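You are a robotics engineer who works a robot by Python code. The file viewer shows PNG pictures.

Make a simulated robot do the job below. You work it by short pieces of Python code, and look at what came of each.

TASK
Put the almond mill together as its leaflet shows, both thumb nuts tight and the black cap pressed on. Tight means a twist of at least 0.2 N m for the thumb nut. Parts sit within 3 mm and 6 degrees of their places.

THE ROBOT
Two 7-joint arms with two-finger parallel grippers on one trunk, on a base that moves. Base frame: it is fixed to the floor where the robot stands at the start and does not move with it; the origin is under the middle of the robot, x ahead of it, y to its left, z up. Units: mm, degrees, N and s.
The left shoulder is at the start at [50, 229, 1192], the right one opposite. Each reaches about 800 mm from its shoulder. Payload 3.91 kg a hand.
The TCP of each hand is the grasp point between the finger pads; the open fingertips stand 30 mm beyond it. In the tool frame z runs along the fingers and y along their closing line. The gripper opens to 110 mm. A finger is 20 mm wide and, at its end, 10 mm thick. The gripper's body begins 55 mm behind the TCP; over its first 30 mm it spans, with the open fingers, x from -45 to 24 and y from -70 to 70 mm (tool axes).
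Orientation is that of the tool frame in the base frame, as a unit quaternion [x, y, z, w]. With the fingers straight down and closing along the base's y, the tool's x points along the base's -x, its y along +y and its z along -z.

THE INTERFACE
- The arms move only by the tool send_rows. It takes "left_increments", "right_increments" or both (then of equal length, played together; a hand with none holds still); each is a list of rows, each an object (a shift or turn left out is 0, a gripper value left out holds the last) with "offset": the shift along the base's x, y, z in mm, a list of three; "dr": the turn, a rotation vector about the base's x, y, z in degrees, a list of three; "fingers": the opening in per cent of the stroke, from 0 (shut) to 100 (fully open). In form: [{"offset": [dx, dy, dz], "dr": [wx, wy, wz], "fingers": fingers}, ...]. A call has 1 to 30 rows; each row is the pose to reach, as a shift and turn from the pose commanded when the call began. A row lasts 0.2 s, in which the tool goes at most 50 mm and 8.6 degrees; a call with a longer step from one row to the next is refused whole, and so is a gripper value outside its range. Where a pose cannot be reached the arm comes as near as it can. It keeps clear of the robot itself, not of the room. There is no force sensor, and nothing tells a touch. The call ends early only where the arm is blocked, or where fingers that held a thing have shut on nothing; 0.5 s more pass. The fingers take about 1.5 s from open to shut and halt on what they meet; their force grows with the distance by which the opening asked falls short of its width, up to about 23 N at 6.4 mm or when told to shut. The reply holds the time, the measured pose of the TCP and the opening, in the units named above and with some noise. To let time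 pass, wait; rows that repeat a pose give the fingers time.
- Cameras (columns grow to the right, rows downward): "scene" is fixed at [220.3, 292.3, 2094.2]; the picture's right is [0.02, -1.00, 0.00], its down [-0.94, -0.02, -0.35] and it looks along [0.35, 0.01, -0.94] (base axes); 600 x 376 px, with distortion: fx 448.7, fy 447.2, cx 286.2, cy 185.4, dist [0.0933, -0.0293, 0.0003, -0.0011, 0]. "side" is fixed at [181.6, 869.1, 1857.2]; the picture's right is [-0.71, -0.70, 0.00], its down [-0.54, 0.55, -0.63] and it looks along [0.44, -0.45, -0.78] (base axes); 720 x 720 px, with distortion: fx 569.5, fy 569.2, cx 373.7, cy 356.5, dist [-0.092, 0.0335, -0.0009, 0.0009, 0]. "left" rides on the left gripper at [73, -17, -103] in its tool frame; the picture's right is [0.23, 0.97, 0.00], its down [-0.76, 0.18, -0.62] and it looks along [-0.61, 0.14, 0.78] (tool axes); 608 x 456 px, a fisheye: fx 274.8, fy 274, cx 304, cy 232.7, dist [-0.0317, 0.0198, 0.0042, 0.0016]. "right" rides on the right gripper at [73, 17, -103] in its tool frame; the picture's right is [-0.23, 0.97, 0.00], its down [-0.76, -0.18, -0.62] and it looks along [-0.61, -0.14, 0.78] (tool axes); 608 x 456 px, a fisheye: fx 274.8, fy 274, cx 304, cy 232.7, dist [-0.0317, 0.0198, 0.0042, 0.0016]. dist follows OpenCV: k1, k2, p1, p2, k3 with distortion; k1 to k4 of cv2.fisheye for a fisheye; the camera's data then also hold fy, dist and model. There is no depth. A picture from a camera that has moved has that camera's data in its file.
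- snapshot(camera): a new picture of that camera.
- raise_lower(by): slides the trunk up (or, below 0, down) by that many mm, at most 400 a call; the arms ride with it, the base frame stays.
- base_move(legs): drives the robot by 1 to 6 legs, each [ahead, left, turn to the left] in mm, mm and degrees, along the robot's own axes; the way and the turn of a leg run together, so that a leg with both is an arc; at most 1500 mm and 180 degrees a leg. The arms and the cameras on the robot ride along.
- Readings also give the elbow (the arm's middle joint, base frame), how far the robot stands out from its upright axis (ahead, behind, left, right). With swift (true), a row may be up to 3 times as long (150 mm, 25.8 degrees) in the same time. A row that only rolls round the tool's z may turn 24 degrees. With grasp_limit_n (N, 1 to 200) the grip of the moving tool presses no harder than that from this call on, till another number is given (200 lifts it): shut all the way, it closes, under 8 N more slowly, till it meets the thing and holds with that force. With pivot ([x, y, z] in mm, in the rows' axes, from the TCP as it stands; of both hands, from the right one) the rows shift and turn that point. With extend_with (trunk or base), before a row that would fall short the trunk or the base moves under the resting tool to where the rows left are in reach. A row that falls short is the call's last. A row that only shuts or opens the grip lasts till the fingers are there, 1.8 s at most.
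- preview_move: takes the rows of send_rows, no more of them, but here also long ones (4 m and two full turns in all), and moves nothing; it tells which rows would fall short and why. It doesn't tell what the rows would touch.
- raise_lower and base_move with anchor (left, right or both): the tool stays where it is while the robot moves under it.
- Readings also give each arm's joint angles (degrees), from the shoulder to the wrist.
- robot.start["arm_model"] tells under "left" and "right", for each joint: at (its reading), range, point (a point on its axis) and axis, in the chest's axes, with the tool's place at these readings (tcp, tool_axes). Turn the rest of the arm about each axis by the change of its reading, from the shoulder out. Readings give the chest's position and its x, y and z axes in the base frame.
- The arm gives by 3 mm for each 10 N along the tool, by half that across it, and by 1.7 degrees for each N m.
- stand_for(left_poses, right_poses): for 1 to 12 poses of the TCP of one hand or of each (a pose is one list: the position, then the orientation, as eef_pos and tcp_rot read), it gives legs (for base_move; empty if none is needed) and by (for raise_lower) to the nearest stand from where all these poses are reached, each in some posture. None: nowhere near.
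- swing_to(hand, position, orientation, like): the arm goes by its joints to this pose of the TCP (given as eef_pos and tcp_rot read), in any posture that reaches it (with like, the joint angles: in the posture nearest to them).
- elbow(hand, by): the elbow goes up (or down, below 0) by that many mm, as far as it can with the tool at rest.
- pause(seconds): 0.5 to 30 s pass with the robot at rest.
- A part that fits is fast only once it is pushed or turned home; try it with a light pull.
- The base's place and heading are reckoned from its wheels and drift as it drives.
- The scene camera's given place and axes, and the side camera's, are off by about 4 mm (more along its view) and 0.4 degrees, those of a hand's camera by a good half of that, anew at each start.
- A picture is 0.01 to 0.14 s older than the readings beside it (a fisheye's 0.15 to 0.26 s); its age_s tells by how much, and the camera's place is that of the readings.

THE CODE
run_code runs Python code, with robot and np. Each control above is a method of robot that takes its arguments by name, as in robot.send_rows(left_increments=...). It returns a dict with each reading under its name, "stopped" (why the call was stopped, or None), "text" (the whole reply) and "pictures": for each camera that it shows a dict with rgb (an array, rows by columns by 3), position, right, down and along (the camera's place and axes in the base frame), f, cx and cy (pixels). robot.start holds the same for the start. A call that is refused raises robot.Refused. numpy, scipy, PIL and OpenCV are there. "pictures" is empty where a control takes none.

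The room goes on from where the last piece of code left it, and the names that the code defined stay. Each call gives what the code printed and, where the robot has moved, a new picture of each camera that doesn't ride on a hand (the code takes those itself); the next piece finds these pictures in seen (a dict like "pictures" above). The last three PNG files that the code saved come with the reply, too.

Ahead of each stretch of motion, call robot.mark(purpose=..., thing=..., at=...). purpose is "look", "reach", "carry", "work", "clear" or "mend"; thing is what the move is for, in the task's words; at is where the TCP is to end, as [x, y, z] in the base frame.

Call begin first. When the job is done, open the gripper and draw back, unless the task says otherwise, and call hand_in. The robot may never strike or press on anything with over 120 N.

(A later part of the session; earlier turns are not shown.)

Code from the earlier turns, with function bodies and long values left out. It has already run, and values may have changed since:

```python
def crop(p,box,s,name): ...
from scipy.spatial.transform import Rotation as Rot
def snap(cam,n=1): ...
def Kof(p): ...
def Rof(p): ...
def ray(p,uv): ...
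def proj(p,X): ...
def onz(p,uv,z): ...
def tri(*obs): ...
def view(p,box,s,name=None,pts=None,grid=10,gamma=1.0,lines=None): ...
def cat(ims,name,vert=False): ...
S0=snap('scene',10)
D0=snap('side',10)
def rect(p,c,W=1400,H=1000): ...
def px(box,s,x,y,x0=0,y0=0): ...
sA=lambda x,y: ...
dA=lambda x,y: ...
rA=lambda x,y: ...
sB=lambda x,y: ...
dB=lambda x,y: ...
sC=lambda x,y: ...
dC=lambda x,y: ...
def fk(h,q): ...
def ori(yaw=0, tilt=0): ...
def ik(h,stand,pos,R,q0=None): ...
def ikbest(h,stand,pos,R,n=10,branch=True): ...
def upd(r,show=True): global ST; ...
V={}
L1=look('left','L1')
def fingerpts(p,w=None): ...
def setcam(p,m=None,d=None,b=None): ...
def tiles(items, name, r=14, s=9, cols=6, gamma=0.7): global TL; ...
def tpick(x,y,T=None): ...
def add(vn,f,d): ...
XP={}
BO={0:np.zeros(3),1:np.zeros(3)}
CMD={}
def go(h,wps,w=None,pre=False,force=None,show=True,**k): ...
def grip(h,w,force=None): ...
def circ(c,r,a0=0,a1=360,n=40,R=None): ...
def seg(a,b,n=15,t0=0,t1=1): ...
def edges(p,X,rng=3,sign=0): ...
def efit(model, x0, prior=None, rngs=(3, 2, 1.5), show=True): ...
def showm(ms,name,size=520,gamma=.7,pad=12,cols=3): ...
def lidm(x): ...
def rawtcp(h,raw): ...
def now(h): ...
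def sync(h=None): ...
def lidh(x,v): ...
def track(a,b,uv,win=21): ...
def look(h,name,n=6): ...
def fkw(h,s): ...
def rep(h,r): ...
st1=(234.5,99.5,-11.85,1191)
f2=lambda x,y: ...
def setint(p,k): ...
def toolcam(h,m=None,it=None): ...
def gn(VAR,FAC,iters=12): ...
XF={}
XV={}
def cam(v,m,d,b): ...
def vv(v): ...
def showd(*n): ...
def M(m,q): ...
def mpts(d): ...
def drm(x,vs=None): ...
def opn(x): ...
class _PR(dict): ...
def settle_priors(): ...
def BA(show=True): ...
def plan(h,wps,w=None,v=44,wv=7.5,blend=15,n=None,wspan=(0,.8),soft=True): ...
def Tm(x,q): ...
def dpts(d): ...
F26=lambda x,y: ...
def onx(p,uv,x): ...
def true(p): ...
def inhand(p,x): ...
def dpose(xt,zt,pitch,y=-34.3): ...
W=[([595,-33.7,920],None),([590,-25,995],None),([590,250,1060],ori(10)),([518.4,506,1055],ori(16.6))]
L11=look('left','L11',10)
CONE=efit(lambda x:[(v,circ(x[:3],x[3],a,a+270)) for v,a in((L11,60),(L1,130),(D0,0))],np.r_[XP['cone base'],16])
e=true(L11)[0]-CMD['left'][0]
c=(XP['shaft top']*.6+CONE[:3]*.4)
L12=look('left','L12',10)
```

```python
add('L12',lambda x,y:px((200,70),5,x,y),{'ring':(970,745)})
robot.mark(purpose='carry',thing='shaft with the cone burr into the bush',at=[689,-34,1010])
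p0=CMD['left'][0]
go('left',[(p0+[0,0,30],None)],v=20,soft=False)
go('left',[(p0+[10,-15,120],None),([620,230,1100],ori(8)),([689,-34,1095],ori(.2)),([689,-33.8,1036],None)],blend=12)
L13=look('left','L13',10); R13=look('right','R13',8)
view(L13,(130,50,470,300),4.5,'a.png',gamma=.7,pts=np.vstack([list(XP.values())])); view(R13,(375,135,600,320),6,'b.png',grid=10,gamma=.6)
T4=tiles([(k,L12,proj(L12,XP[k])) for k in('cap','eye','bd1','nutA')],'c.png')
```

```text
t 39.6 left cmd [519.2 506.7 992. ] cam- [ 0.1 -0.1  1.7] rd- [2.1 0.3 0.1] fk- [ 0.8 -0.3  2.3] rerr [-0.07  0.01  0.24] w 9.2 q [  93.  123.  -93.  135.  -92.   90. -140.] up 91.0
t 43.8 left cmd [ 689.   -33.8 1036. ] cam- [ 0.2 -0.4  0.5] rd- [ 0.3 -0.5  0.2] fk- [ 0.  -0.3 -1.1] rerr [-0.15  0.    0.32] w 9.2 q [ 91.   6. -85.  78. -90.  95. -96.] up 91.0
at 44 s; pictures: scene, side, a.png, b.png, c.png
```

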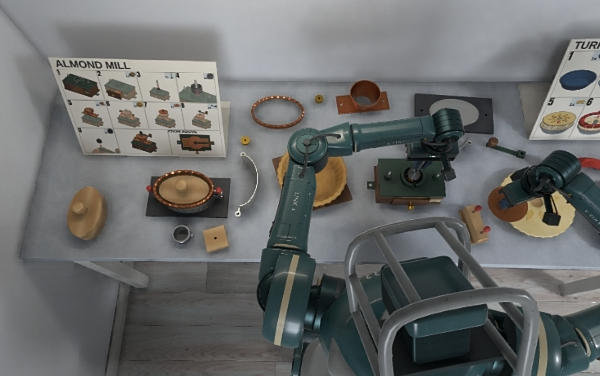

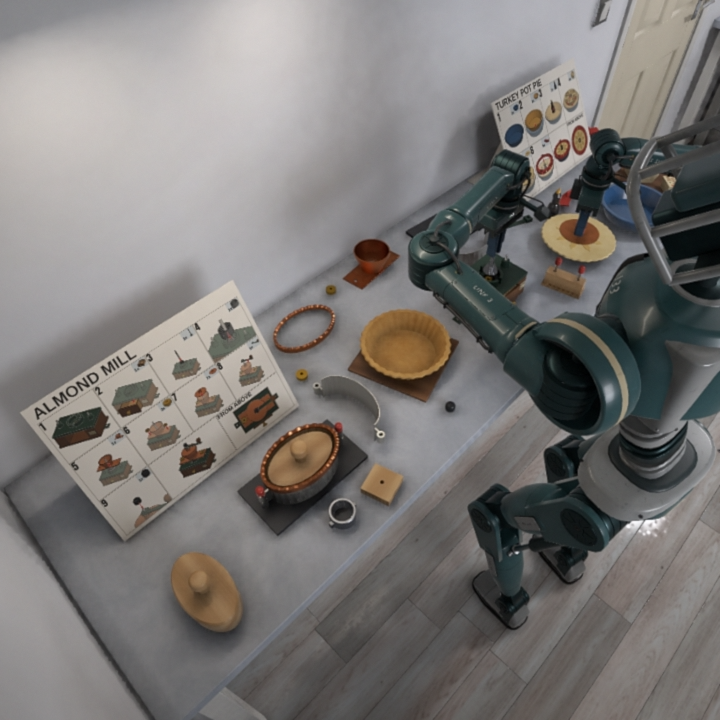

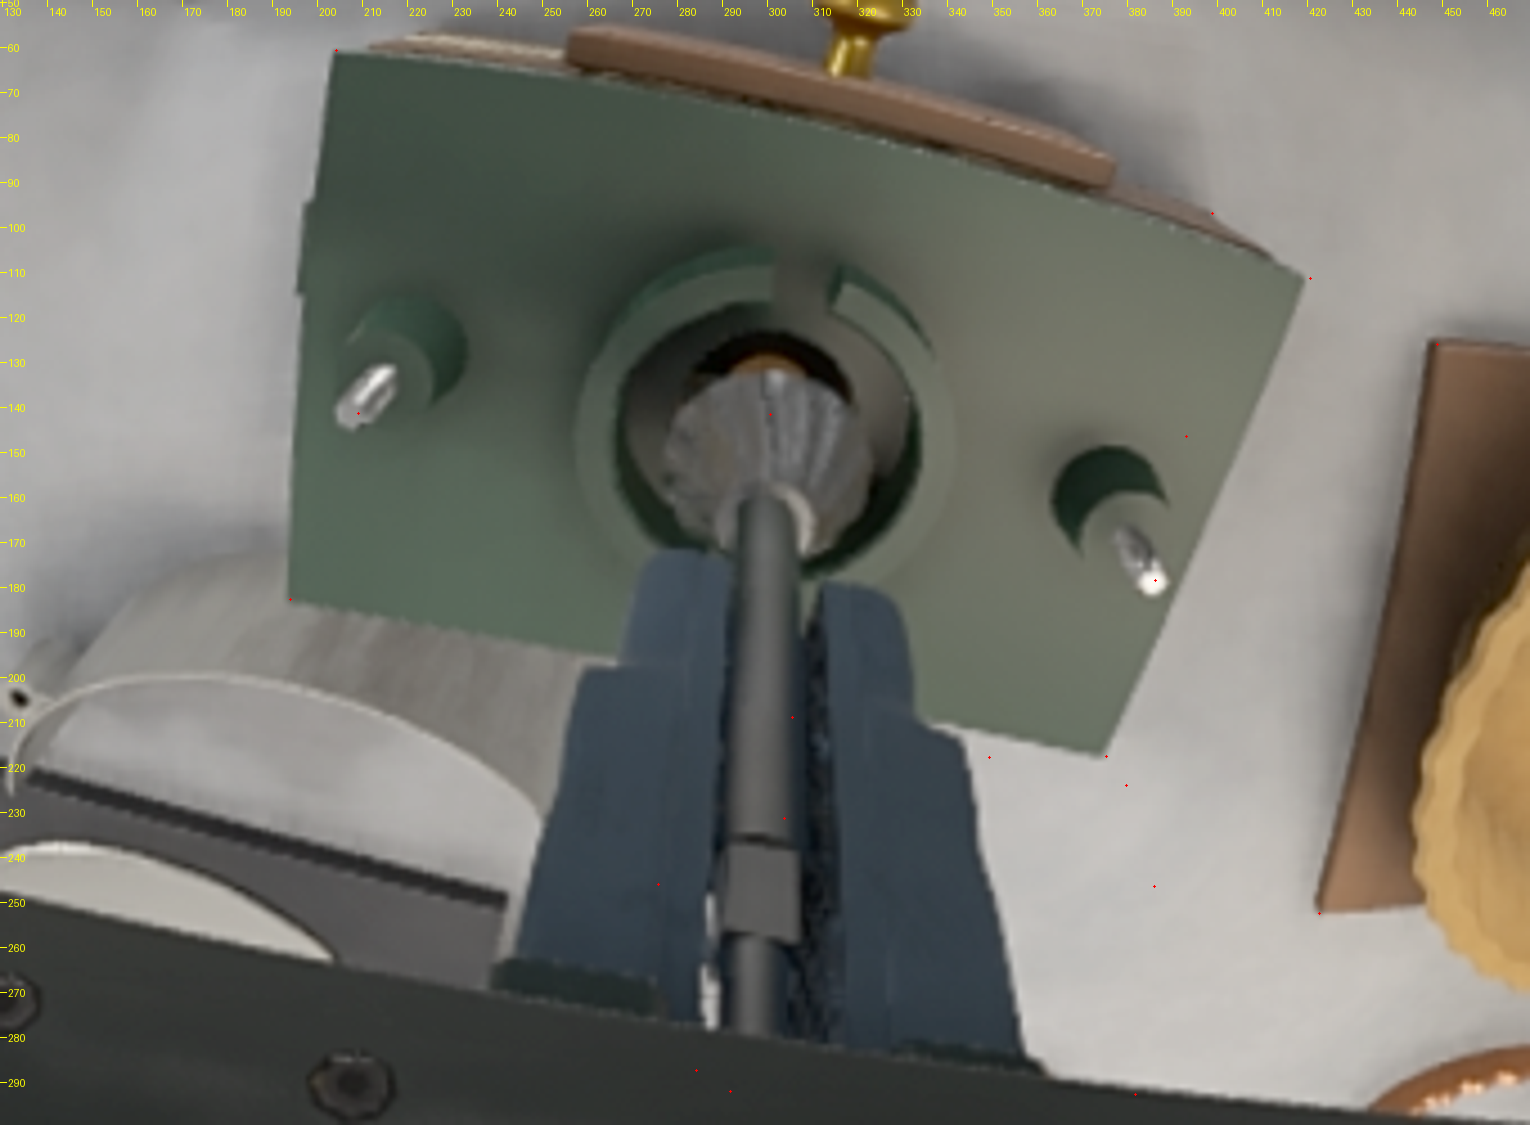

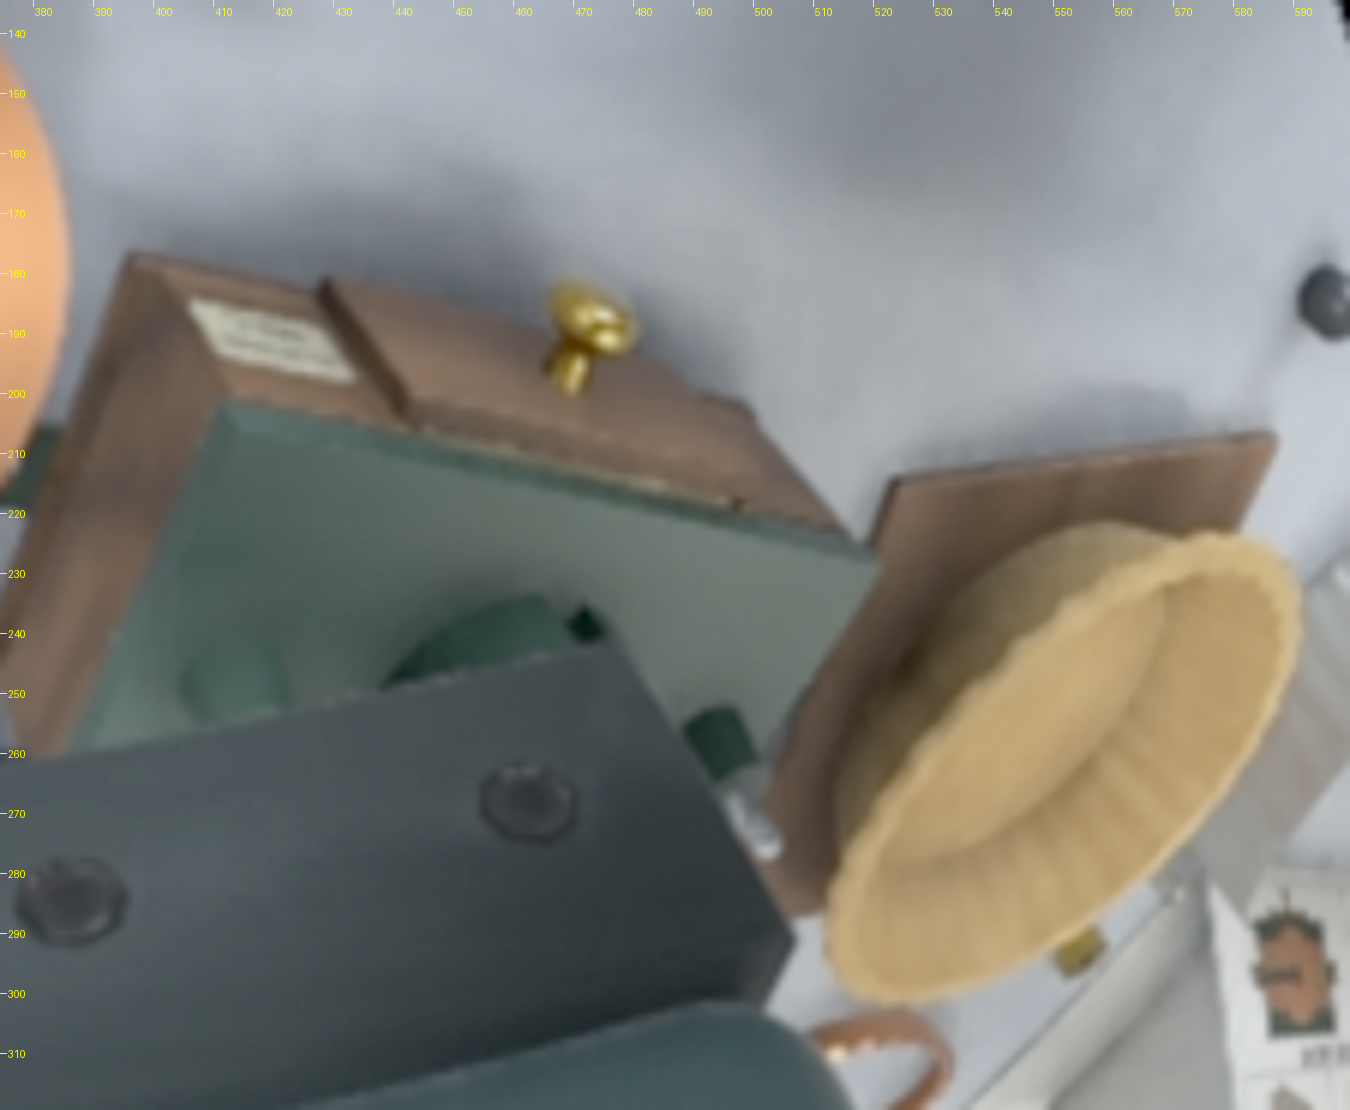

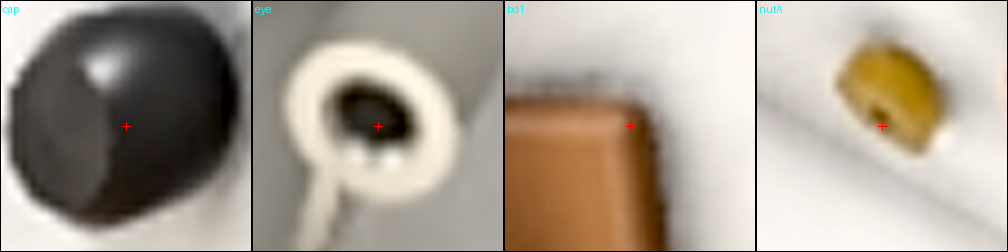

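```python
add('L13',lambda x,y:px((130,50),4.5,x,y),{'top FR':(333,52),'top FL':(1307,279),'top BR':(287,602),'top BL':(1103,759),'bd2':(1436,343),'bd3':(1319,914),'studL':(1153,582),'studR':(349,416)})
add('L12',lambda x,y:tpick(x,y,T4),{'eye':(372,122),'bd1':(638,112),'nutA':(879,117),'cap':(123,115)})
XV['mc']=np.array([24.5,15,30.5,14,8.5,10,18.])  # collar ri, height, ro, plate hole r, bush r, boss r, boss h
def millE(m,d,c,spec):
    o=[]; T=mpts(d)
    for s in spec:
        k=s[0]
        if k in('F','B','L','R'):
            a,b={'F':('top FR','top FL'),'B':('top BR','top BL'),'L':('top FL','top BL'),'R':('top FR','top BR')}[k]; q=seg(T[a],T[b],10,*(s[1:] or (.05,.95)))
        else:
            cc,r={'ci':((0,0,c[1]),c[0]),'co':((0,0,c[1]),c[2]),'cb':((0,0,0),c[2]),'ph':((0,0,0),c[3]),'bu':((0,0,d[5]),c[4]),'bL':((0,d[3],0),c[5]),'bR':((0,-d[3],0),c[5]),'tL':((0,d[3],c[6]),c[5]),'tR':((0,-d[3],c[6]),c[5])}[k]
            q=circ(cc,r,s[1],s[2],max(6,int((s[2]-s[1])/14)))
        o.append(M(m,q))
    return o
EM={}
def addE(name,v,vars_,fn,sig=.5): EM[name]=(v,vars_,fn,sig)
def detect(names=None,rng=2):
    for name,(v,vs,fn,sig) in EM.items():
        if names and name not in names: continue
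        E=[edges(V[v],X,rng) for X in fn(*[XV[k] for k in vs])]; e,nr,ok=[np.concatenate(a) for a in zip(*E)]
        XF['E'+name]=[(vv(v)+vs,lambda m,d,b,*a,v=v,fn=fn,e=e,nr=nr,ok=ok,sig=sig:((proj(cam(v,m,d,b),np.vstack(fn(*a)))-e)*nr).sum(1)[ok]/sig)]
def showE(names,f='a.png',**k): showm([(V[EM[n][0]],np.vstack(EM[n][2](*[XV[a] for a in EM[n][1]]))) for n in names],f,**k)
def addMill(v,spec): addE('mill'+v,v,['mill','milld','mc'],lambda m,d,c:millE(m,d,c,spec))
def fitE(names,show,rngs=(2.5,1.5)):
    for i,g in enumerate(rngs):
        detect(names,g)
        if i<len(rngs)-1:
            import io,contextlib
            with contextlib.redirect_stdout(io.StringIO()): BA(False)
    BA(show)
BA(False)
addMill('L2',[('F',),('B',),('R',),('L',.1,.95),('ci',200,340),('ci',20,160),('bu',0,360),('ph',120,240),('ph',-60,60),('co',40,140),('bR',0,160),('tR',20,140)])
addMill('L13',[('F',.02,.25),('F',.8,.98),('B',.02,.35),('B',.82,.98),('R',),('L',),('ci',200,320),('ci',35,90),('ph',120,240),('bu',145,215),('cb',195,250),('co',195,250),('bL',130,290),('tL',140,280),('bR',70,200)])
XV['coneA']=CONE[:3].copy(); XV['coneB']=CONE[:3].copy(); XV['coneR']=CONE[3:].copy(); XV['coneC']=np.array([689,-34,951.])
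addE('c11','L11',['coneA','coneR'],lambda c,r:[circ(c,r[0],60,330,20)]);addE('cD','D0',['coneA','coneR'],lambda c,r:[circ(c,r[0],0,270,12)]);addE('c1','L1b',['coneA','coneR'],lambda c,r:[circ(c,r[0],130,400,12)])
addE('c12','L12',['coneB','coneR'],lambda c,r:[circ(c,r[0],65,335,20)]);addE('c13','L13',['coneC','coneR'],lambda c,r:[circ(c,r[0],50,320,20)])
def tl(v,d,X): p=V[v]; return (Rot.from_rotvec(d[3:],degrees=True)*p['R']).inv().apply(X-p['tcp']-d[:3])
XF['cone']=[(['coneA','coneB'],lambda a,b:(a-b)/[.4,.4,.1]),(['d:L12','d:L13','coneB','coneC'],lambda d1,d2,a,b:(tl('L12',d1,a)-tl('L13',d2,b))/[.5,.2,.15])]
fitE(None,['mill','mc','cone']); showd('L12','L13'); print(tl('L13',L13['d'],XV['coneC']),tl('L12',L12['d'],XV['coneB']))
showE(['millL2','millL13','c13'],size=800,gamma=.6)
```

```text
chi2 326 dof 697 left [ 0.59  2.73  2.6  -0.17  0.05  0.13] right [ 2.25 -0.32 -0.97  0.06 -0.16 -0.15] {0: array([ 2.24, -0.98,  0.01]), 1: array([-0.,  0.,  0.])}
chi2 456 dof 1010 left [ 0.57  2.74  2.59 -0.17  0.06  0.13] right [ 2.23 -0.32 -0.98  0.06 -0.16 -0.16] {0: array([ 2.27, -1.07,  0.02]), 1: array([-0., -0.,  0.])}
cone base [518.24 506.3  877.76] +- [0.6 0.6 1.3] {}
mill [689.12 -34.02 923.28   0.25] +- [0.3 0.3 0.6 0.1] {}
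milld [53.95 57.87 87.93 65.84 35.39  0.55] +- [0.1 0.1 0.1 0.2 0.5 0.3] {}
mc [25.73 17.28 31.78 15.74  8.18 10.46 21.88] +- [0.1 0.3 0.1 0.1 0.1 0.1 0.3] {}
coneA [518.77 506.32 878.92] +- [0.5 0.5 1. ] {}
coneB [518.84 505.42 878.92] +- [0.6 0.5 1. ] {}
coneR [16.59] +- [0.1] {}
coneC [688.68 -33.82 951.26] +- [0.5 0.3 1.1] {}
  L12 d [ 0.49  0.39  0.31 -0.03 -0.03  0.02] true-cmd [ 0.03 -1.21  1.5 ] [-0.   -0.01  0.13]
  L13 d [-0.06  0.51 -0.51  0.   -0.01 -0.05] true-cmd [ 0.21  0.05 -0.19] [-0.14 -0.    0.26]
[ 0.533  0.144 84.558] [ 0.354  0.08  84.578]
at 44 s; pictures: a.png
```

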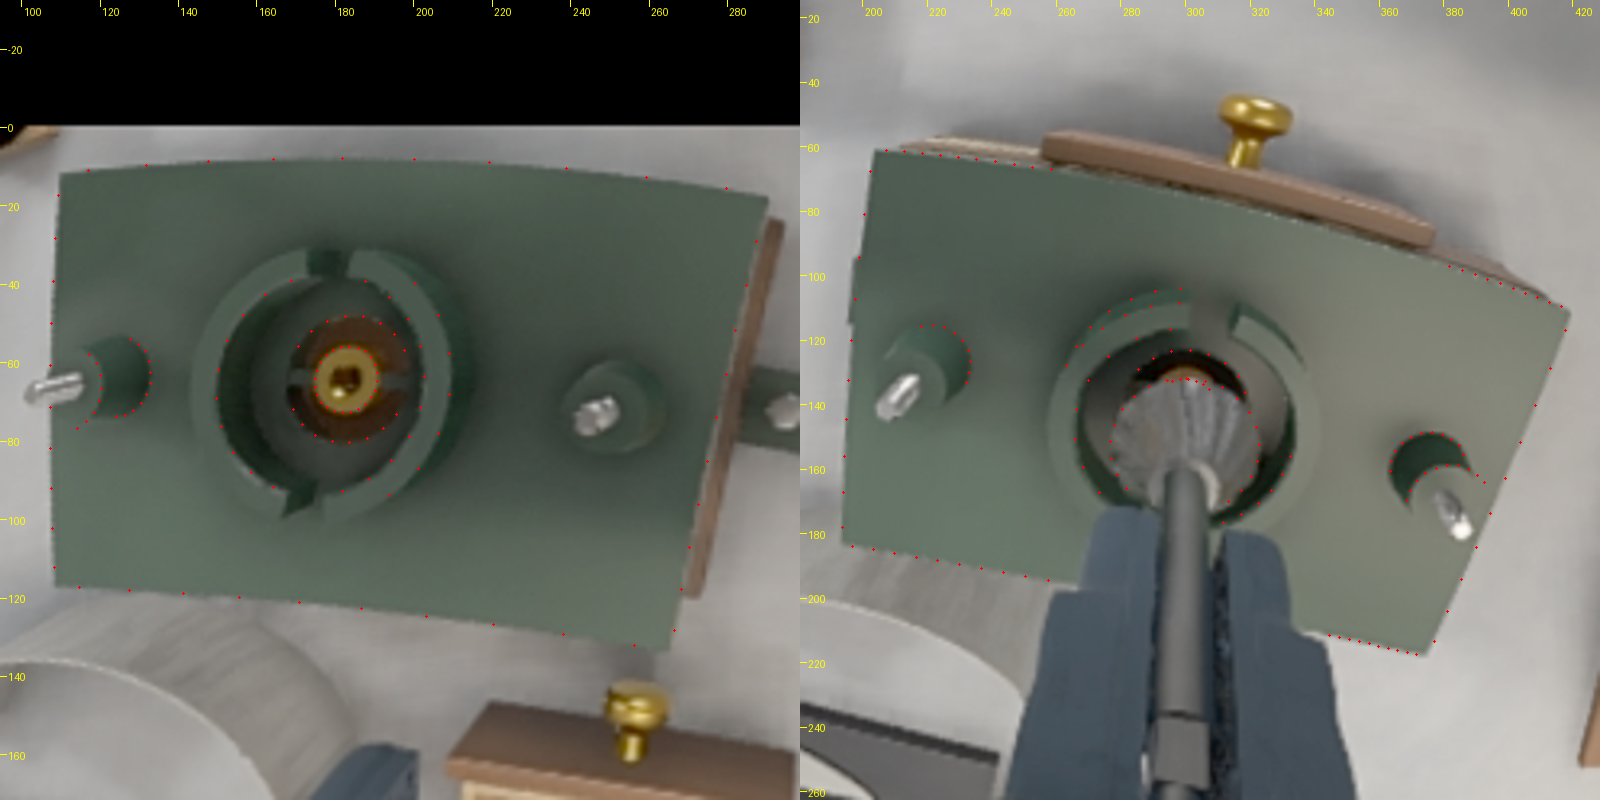

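```python
go('left',[([689.4,-34.0,1032],None),([689.4,-34.0,1017],None)],v=10,blend=1)
L14=look('left','L14',8)
def relock(p,spec,extra=None):
    # position of a settled hand view from the mill's edges
    def mod(d):
        q=setcam(dict(p),d=d,b=BO[p['stand']]); return [(q,X) for X in millE(XV['mill'],XV['milld'],XV['mc'],spec)+(extra or [])]
    p['d']=efit(mod,np.zeros(6),[1,1,1,.06,.06,.06],rngs=(3.5,2,1.5)); setcam(p,b=BO[p['stand']]); t,R=true(p)
    print('true',t.round(2),'true-cmd',(t-p['cmd'][0]).round(2),(R*p['cmd'][1].inv()).as_rotvec(degrees=True).round(2)); return mod(p['d'])
SP0=[('F',.02,.25),('F',.8,.98),('B',.02,.35),('B',.82,.98),('R',),('L',),('bL',130,290),('bR',70,200)]
ms=relock(L14,SP0+[('ci',200,320),('ci',35,90)])
t,R=true(L14); c0=t+R.apply([.5,.14,84.56]); print(c0)
c=efit(lambda x:[(L14,circ(x,16.59,50,320,25))],c0,[2,2,.7]); showm(ms+[(ms[0][0],circ(c0,16.59,50,320,25))],'a.png',size=1000)
```

```text
t 45.1 left cmd [ 689.4  -34.  1017. ] cam- [0.7 0.4 1.3] rd- [ 0.6 -0.7 -0.1] fk- [-0.1 -0.8  0.2] rerr [-0.11 -0.02  0.26] w 9.2 q [ 90.   6. -86.  78. -91.  93. -96.] up 91.0
[-0.31 -0.22 -0.22 -0.04  0.03 -0.06] +- [0.14 0.16 0.15 0.07 0.06 0.05] med px 0.22 n [10, 9, 10, 10, 10, 9, 11, 6, 7, 2]
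true [ 689.74  -34.37 1017.38] true-cmd [ 0.34 -0.37  0.38] [-0.15  0.01  0.2 ]
[689.227 -34.454 932.816]
[689.46 -34.54 932.89] +- [0.23 0.11 0.6 ] med px 0.26 n [23]
at 45 s; pictures: scene, side, a.png
```

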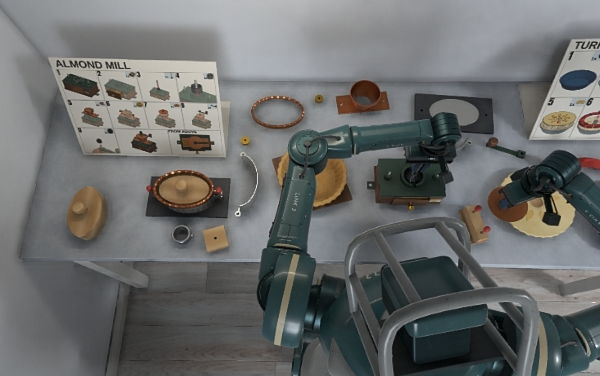

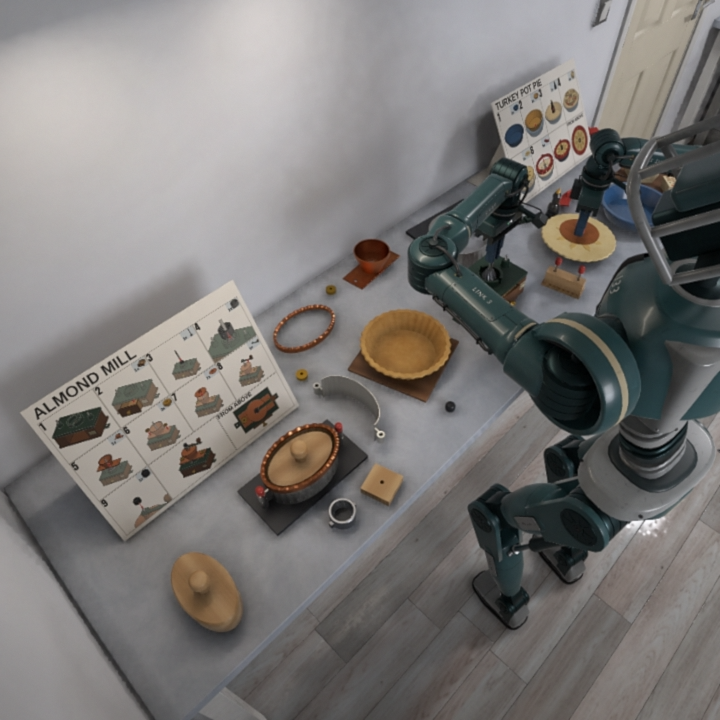

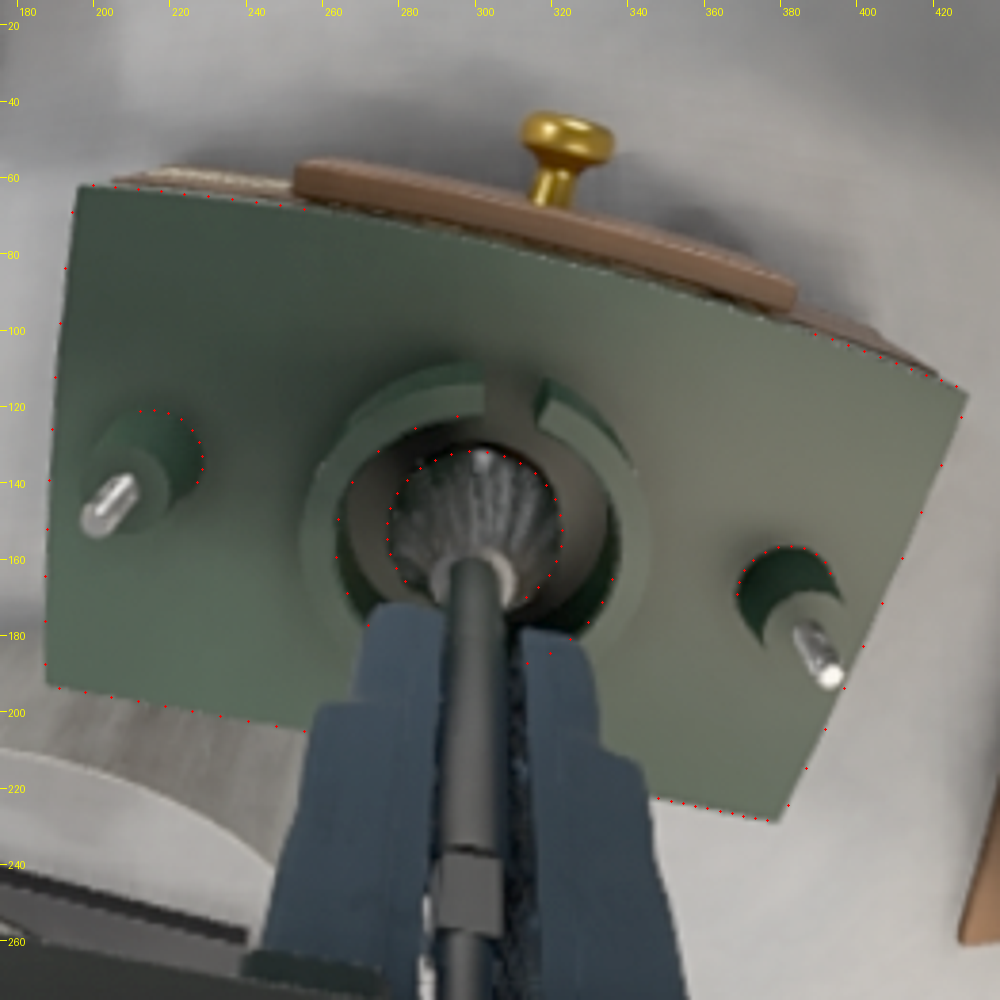

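```python
go('left',[([689.2,-33.65,1007],None)],v=8)
L15=look('left','L15',8)
ms=relock(L15,SP0+[('ci',200,320),('ci',55,90)])
t,R=true(L15); c0=t+R.apply([.5,.14,84.56]); print(c0)
c=efit(lambda x:[(L15,circ(x,16.59,50,320,25))],c0,[2,2,.7]); showm(ms+[(ms[0][0],circ(c0,16.59,50,320,25))],'a.png',size=1000)
print(track(L14,L15,[(298,236),(298,257),(300,163)],11))
```

```text
t 46.4 left cmd [ 689.2  -33.6 1007. ] cam- [-0.7 -0.5  2. ] rd- [ 1.8 -0.1  2.2] fk- [ 0.8 -0.1  1.2] rerr [-0.05 -0.17  0.3 ] w 9.2 q [ 89.   6. -87.  78. -92.  92. -96.] up 91.0
[ 0.15  0.07 -0.77 -0.06  0.05 -0.05] +- [0.15 0.16 0.15 0.08 0.08 0.05] med px 0.3 n [10, 9, 10, 10, 10, 10, 11, 7, 8, 4]
true [ 689.93  -33.91 1008.33] true-cmd [ 0.73 -0.26  1.33] [-0.11 -0.12  0.24]
[689.599 -33.934 923.772]
[689.66 -34.   923.64] +- [0.22 0.1  0.57] med px 0.16 n [24]
[[-0.061 -0.037]
 [ 0.008  0.232]
 [ 0.244  0.224]]
at 46 s; pictures: scene, side, a.png
```

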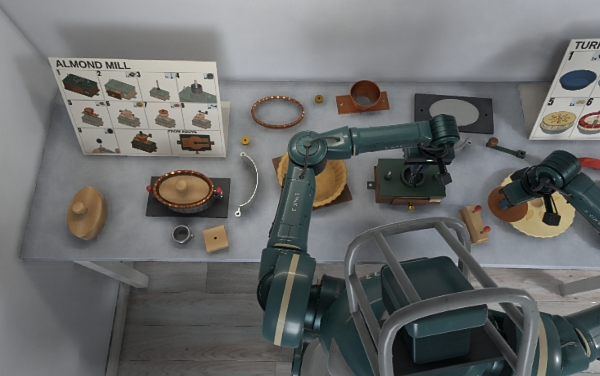

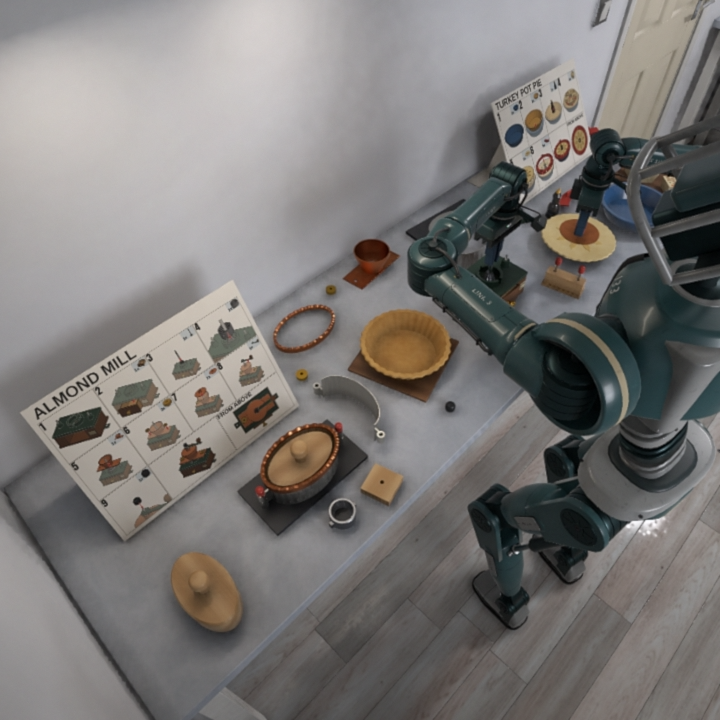

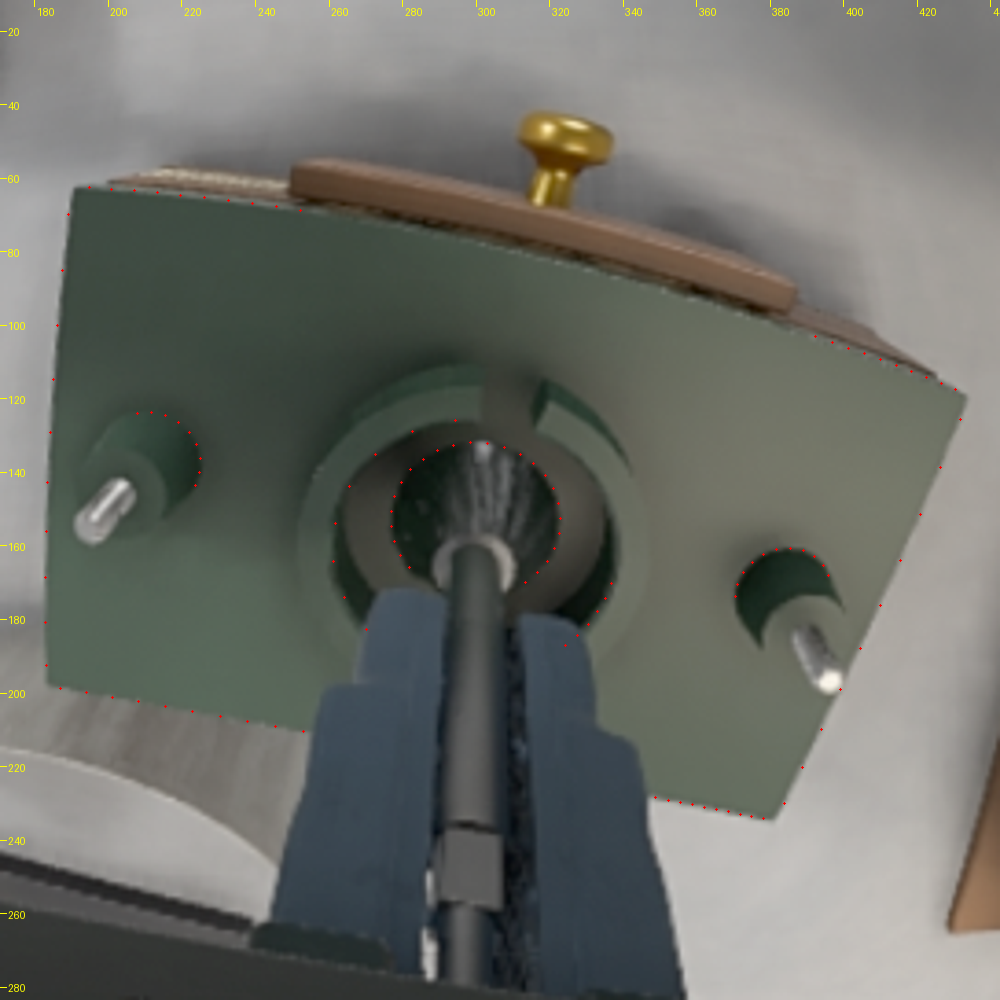

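```python
robot.mark(purpose='clear',thing='shaft with the cone burr',at=[689,-34,1095])
grip('left',30)
L16=look('left','L16',6)
go('left',[([689.2,-33.65,1095],None)],w=66)
L17=look('left','L17',8)
cat([view(L16,(240,110,360,290),5,gamma=.8),view(L17,(240,70,360,250),5,gamma=.8,pts=[[689.1,-34,1044.5]])],'a.png')
def ringm(x):
    c=x[:3]; ro,ri,H=x[3:6]
    return [(L12,circ(c,ri)),(L12,circ(c,ro,-30,130)),(L12,circ(c-[0,0,H],ro,170,240)),(L11,circ(c,ri)),(L11,circ(c,ro,-30,130)),(L11,circ(c-[0,0,H],ro,170,240)),(D0,circ(c,ri)),(S0,circ(c,ri))]
RG=efit(ringm,np.r_[XP['ring'],24.5,20.5,24]); showm(ringm(RG),'b.png',size=700,cols=2,pad=10)
view(L12,(350,170,430,250),12,'c.png',gamma=.7)
```

```text
t 47.4 left cmd [ 689.2  -33.6 1007. ] cam- [-0.2 -0.3  0.5] rd- [ 0.6 -1.  -1.1] fk- [ 0.4 -0.  -0.1] rerr [-0.01 -0.12 -0.21] w 30.6 q [ 89.   6. -87.  78. -92.  92. -96.] up 91.0
t 48.7 left cmd [ 689.2  -33.6 1095. ] cam- [-2.  -0.6  2.3] rd- [ 0.5 -0.4 -0.1] fk- [-0.  -0.   0.2] rerr [-0.08  0.02 -0.29] w 65.8 q [ 97.   5. -82.  75. -86. 100. -97.] up 91.0
[527.06 600.06 886.77  21.13  20.65  34.54] +- [0.1  0.12 0.21 0.09 0.06 0.41] med px 0.26 n [36, 38, 35, 37, 40, 34, 40, 33]
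at 49 s; pictures: scene, side, a.png, b.png, c.png
```

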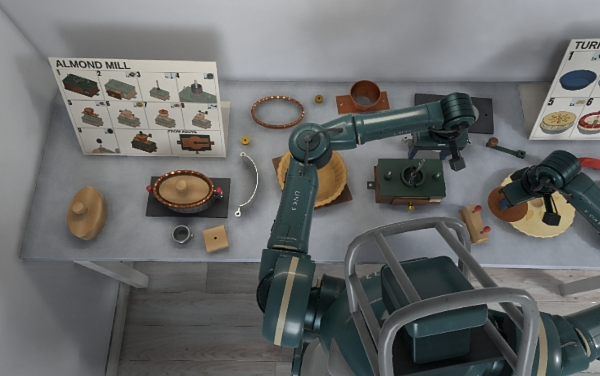

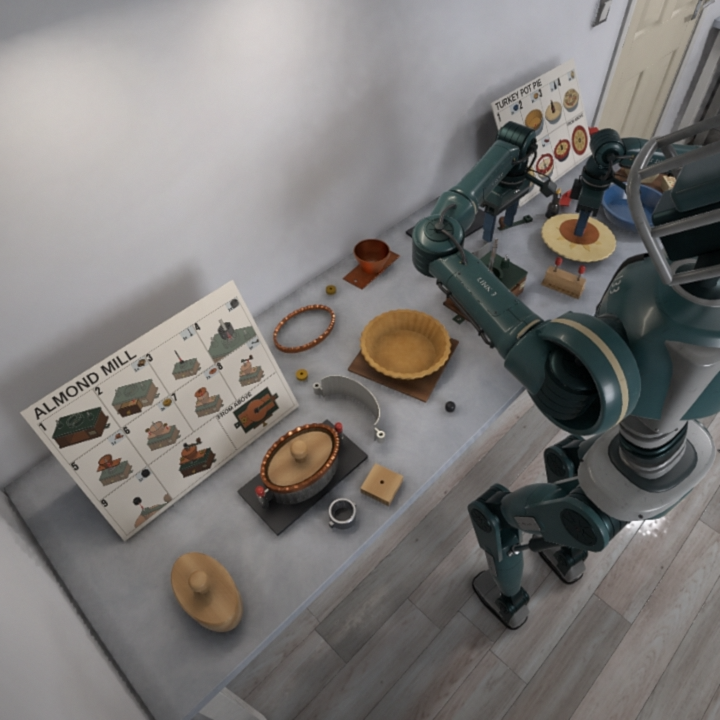

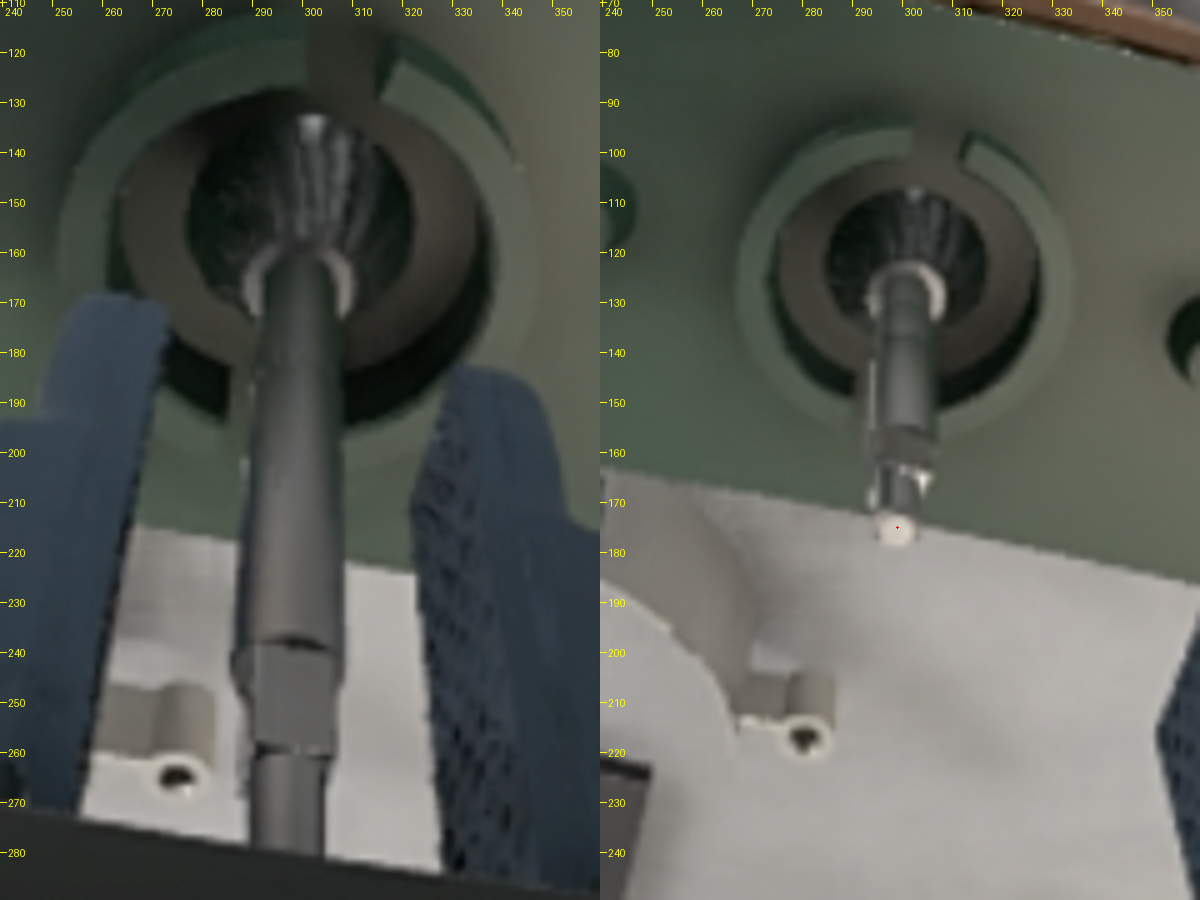

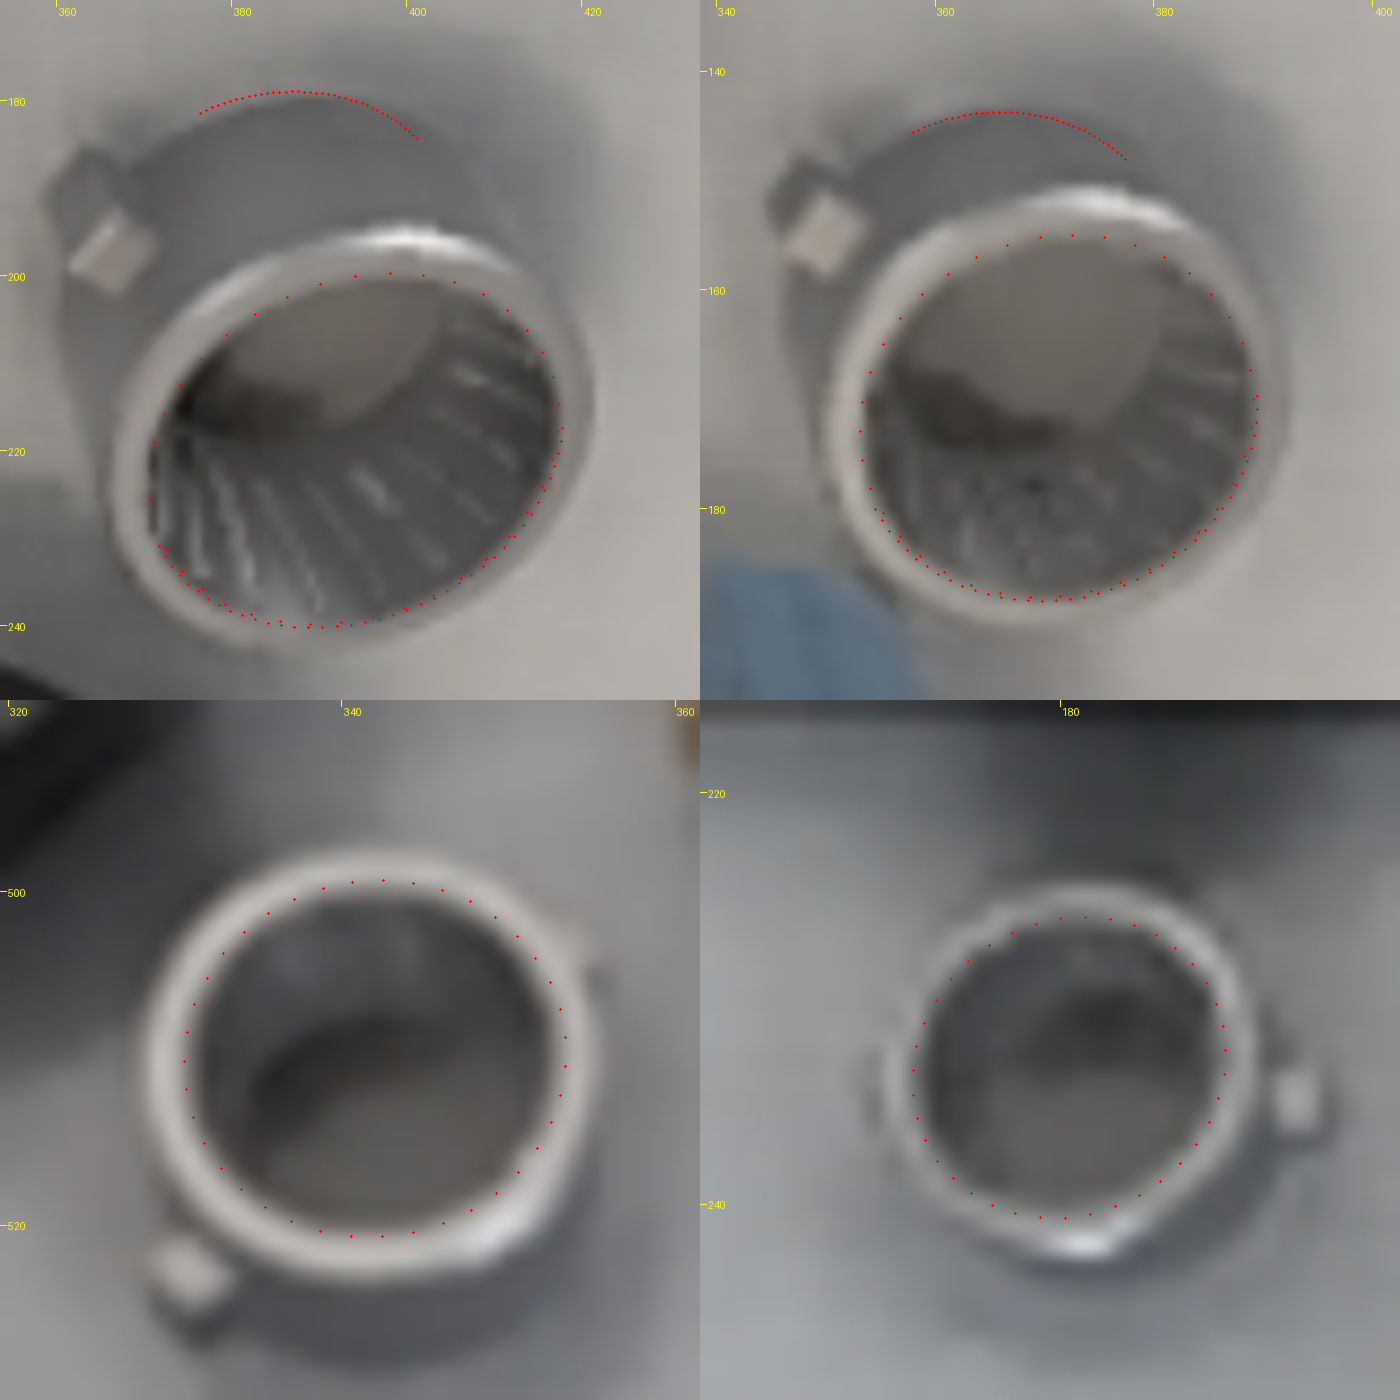

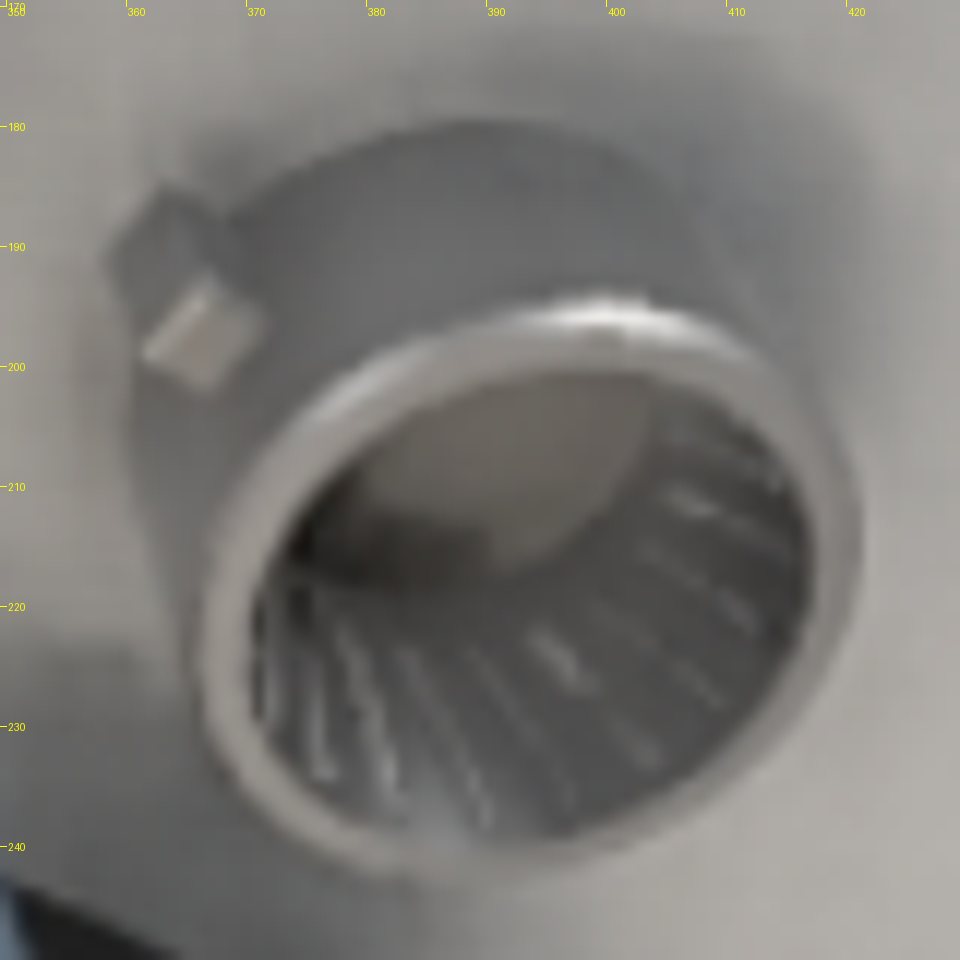

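```python
lug=tri((L12,px((350,170),12,202,336)),(L11,px((255,80),8,763,604)),(S0,sC(256,242))); print(lug)
l2=onz(D0,dC(731,665),lug[0][2]); print(l2, np.degrees(np.arctan2(*(l2-lug[0])[1::-1])), np.degrees(np.arctan2(*(RG[:3]-lug[0])[1::-1])))
print('mould centre',tri((S0,(183,187.5)),(D0,(300,457.5))))
for z in(915,925,935): print(onz(S0,[(183,204.5),(153,187),(213,188),(183,170)],z).round())
print('pin',tri((S0,(150,188)),(D0,(260,490))))
add('L17',lambda x,y:px((240,70),5,x,y,600),{'eye2':(804,738),'shaftM':(897,530)})
add('L16',lambda x,y:px((240,110),5,x,y),{'eye2':(176,777)})
for v in('L14','L15'): addMill(v,SP0)
addMill('L16',SP0[:2]+[('B',.02,.3),('B',.9,.98)]+SP0[4:]); addMill('L17',SP0[:2]+[('B',.35,.95),('R',.05,.9),('L',),('bL',130,290),('bR',70,200)])
fitE(['millL14','millL15','millL16','millL17'],['mill','mc']); showd('L14','L15','L16','L17')
```

```text
(array([526.5, 572.5, 873.6]), [[0.2, -0.1], [-0.2, 0.2], [-0.0, 0.1]])
[528.188 627.532 873.6  ] 88.24323601672346 88.82926916393443
mould centre (array([643.9, 595.2, 928.6]), [[0.2, 0.8], [-1.0, -0.8]])
[[601. 594. 915.]
 [651. 682. 915.]
 [651. 516. 915.]
 [704. 605. 915.]]
[[598. 592. 925.]
 [648. 679. 925.]
 [647. 514. 925.]
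 [700. 602. 925.]]
[[595. 589. 935.]
 [644. 676. 935.]
 [644. 512. 935.]
 [696. 599. 935.]]
pin (array([645. , 687.2, 923.7]), [[0.0, 0.1], [-0.1, -0.1]])
chi2 580 dof 1324 left [ 0.55  2.86  2.55 -0.11  0.07  0.14] right [ 2.22 -0.39 -0.99  0.06 -0.15 -0.16] {0: array([ 2.29, -1.02,  0.02]), 1: array([-0., -0.,  0.])}
mill [689.06 -34.12 923.43   0.29] +- [0.3 0.2 0.6 0.1] {}
milld [54.05 57.94 87.91 65.87 35.36  0.54] +- [0.1 0.1 0.1 0.1 0.5 0.3] {}
mc [25.73 17.27 31.79 15.75  8.18 10.56 22.05] +- [0.1 0.3 0.1 0.1 0.1 0.1 0.3] {}
  L14 d [-0.44 -0.27 -0.   -0.02  0.01 -0.03] true-cmd [ 0.21 -0.42  0.6 ] [-0.13 -0.02  0.23]
  L15 d [-0.01 -0.01 -0.56 -0.03  0.02 -0.03] true-cmd [ 0.57 -0.34  1.54] [-0.08 -0.15  0.27]
  L16 d [ 0.12  0.33  0.45 -0.01  0.01 -0.04] true-cmd [ 0.32 -0.29  0.17] [-0.01 -0.11 -0.25]
  L17 d [ 0.94  0.15 -1.24 -0.01 -0.01  0.03] true-cmd [ 0.18 -0.33 -0.17] [-0.09  0.01 -0.26]
at 49 s; pictures: none, as the robot has not moved
```

```python
Rr_=ori(88.4,-25); fw=np.array([np.cos(np.radians(88.4)),np.sin(np.radians(88.4)),0]); g=np.array([527.1,600,907.8])+8.5*fw
W=[([620,250,1090],ori(35,-10)),([530,590,1010],Rr_),(g+[0,0,35],None)]
go('left',W+[(g,None)],pre=True)
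robot.mark(purpose='reach',thing='burr ring',at=g.round().tolist())
rows,_=plan('left',W+[(g,None)])
assert 'every row' in robot.preview_move(left_increments=rows)['text']
go('left',W)
L18=look('left','L18',8)
view(L18,(0,0,608,340),2.6,'a.png',grid=50,gamma=.8,pts=np.vstack([circ(RG[:3],20.65),lug[0],l2,list(XP.values())]))
```

```text
every row is in reach
t 53.2 left cmd [527.3 608.5 942.8] cam- [ 0.2 -2.   2.5] rd- [-0.4 -0.2  0.1] fk- [ 0.4 -0.9 -1.5] rerr [ 0.07 -0.08 -0.14] w 65.8 q [  84.  120. -102.   98.  -65.   80. -108.] up 91.0
at 53 s; pictures: scene, side, a.png
```

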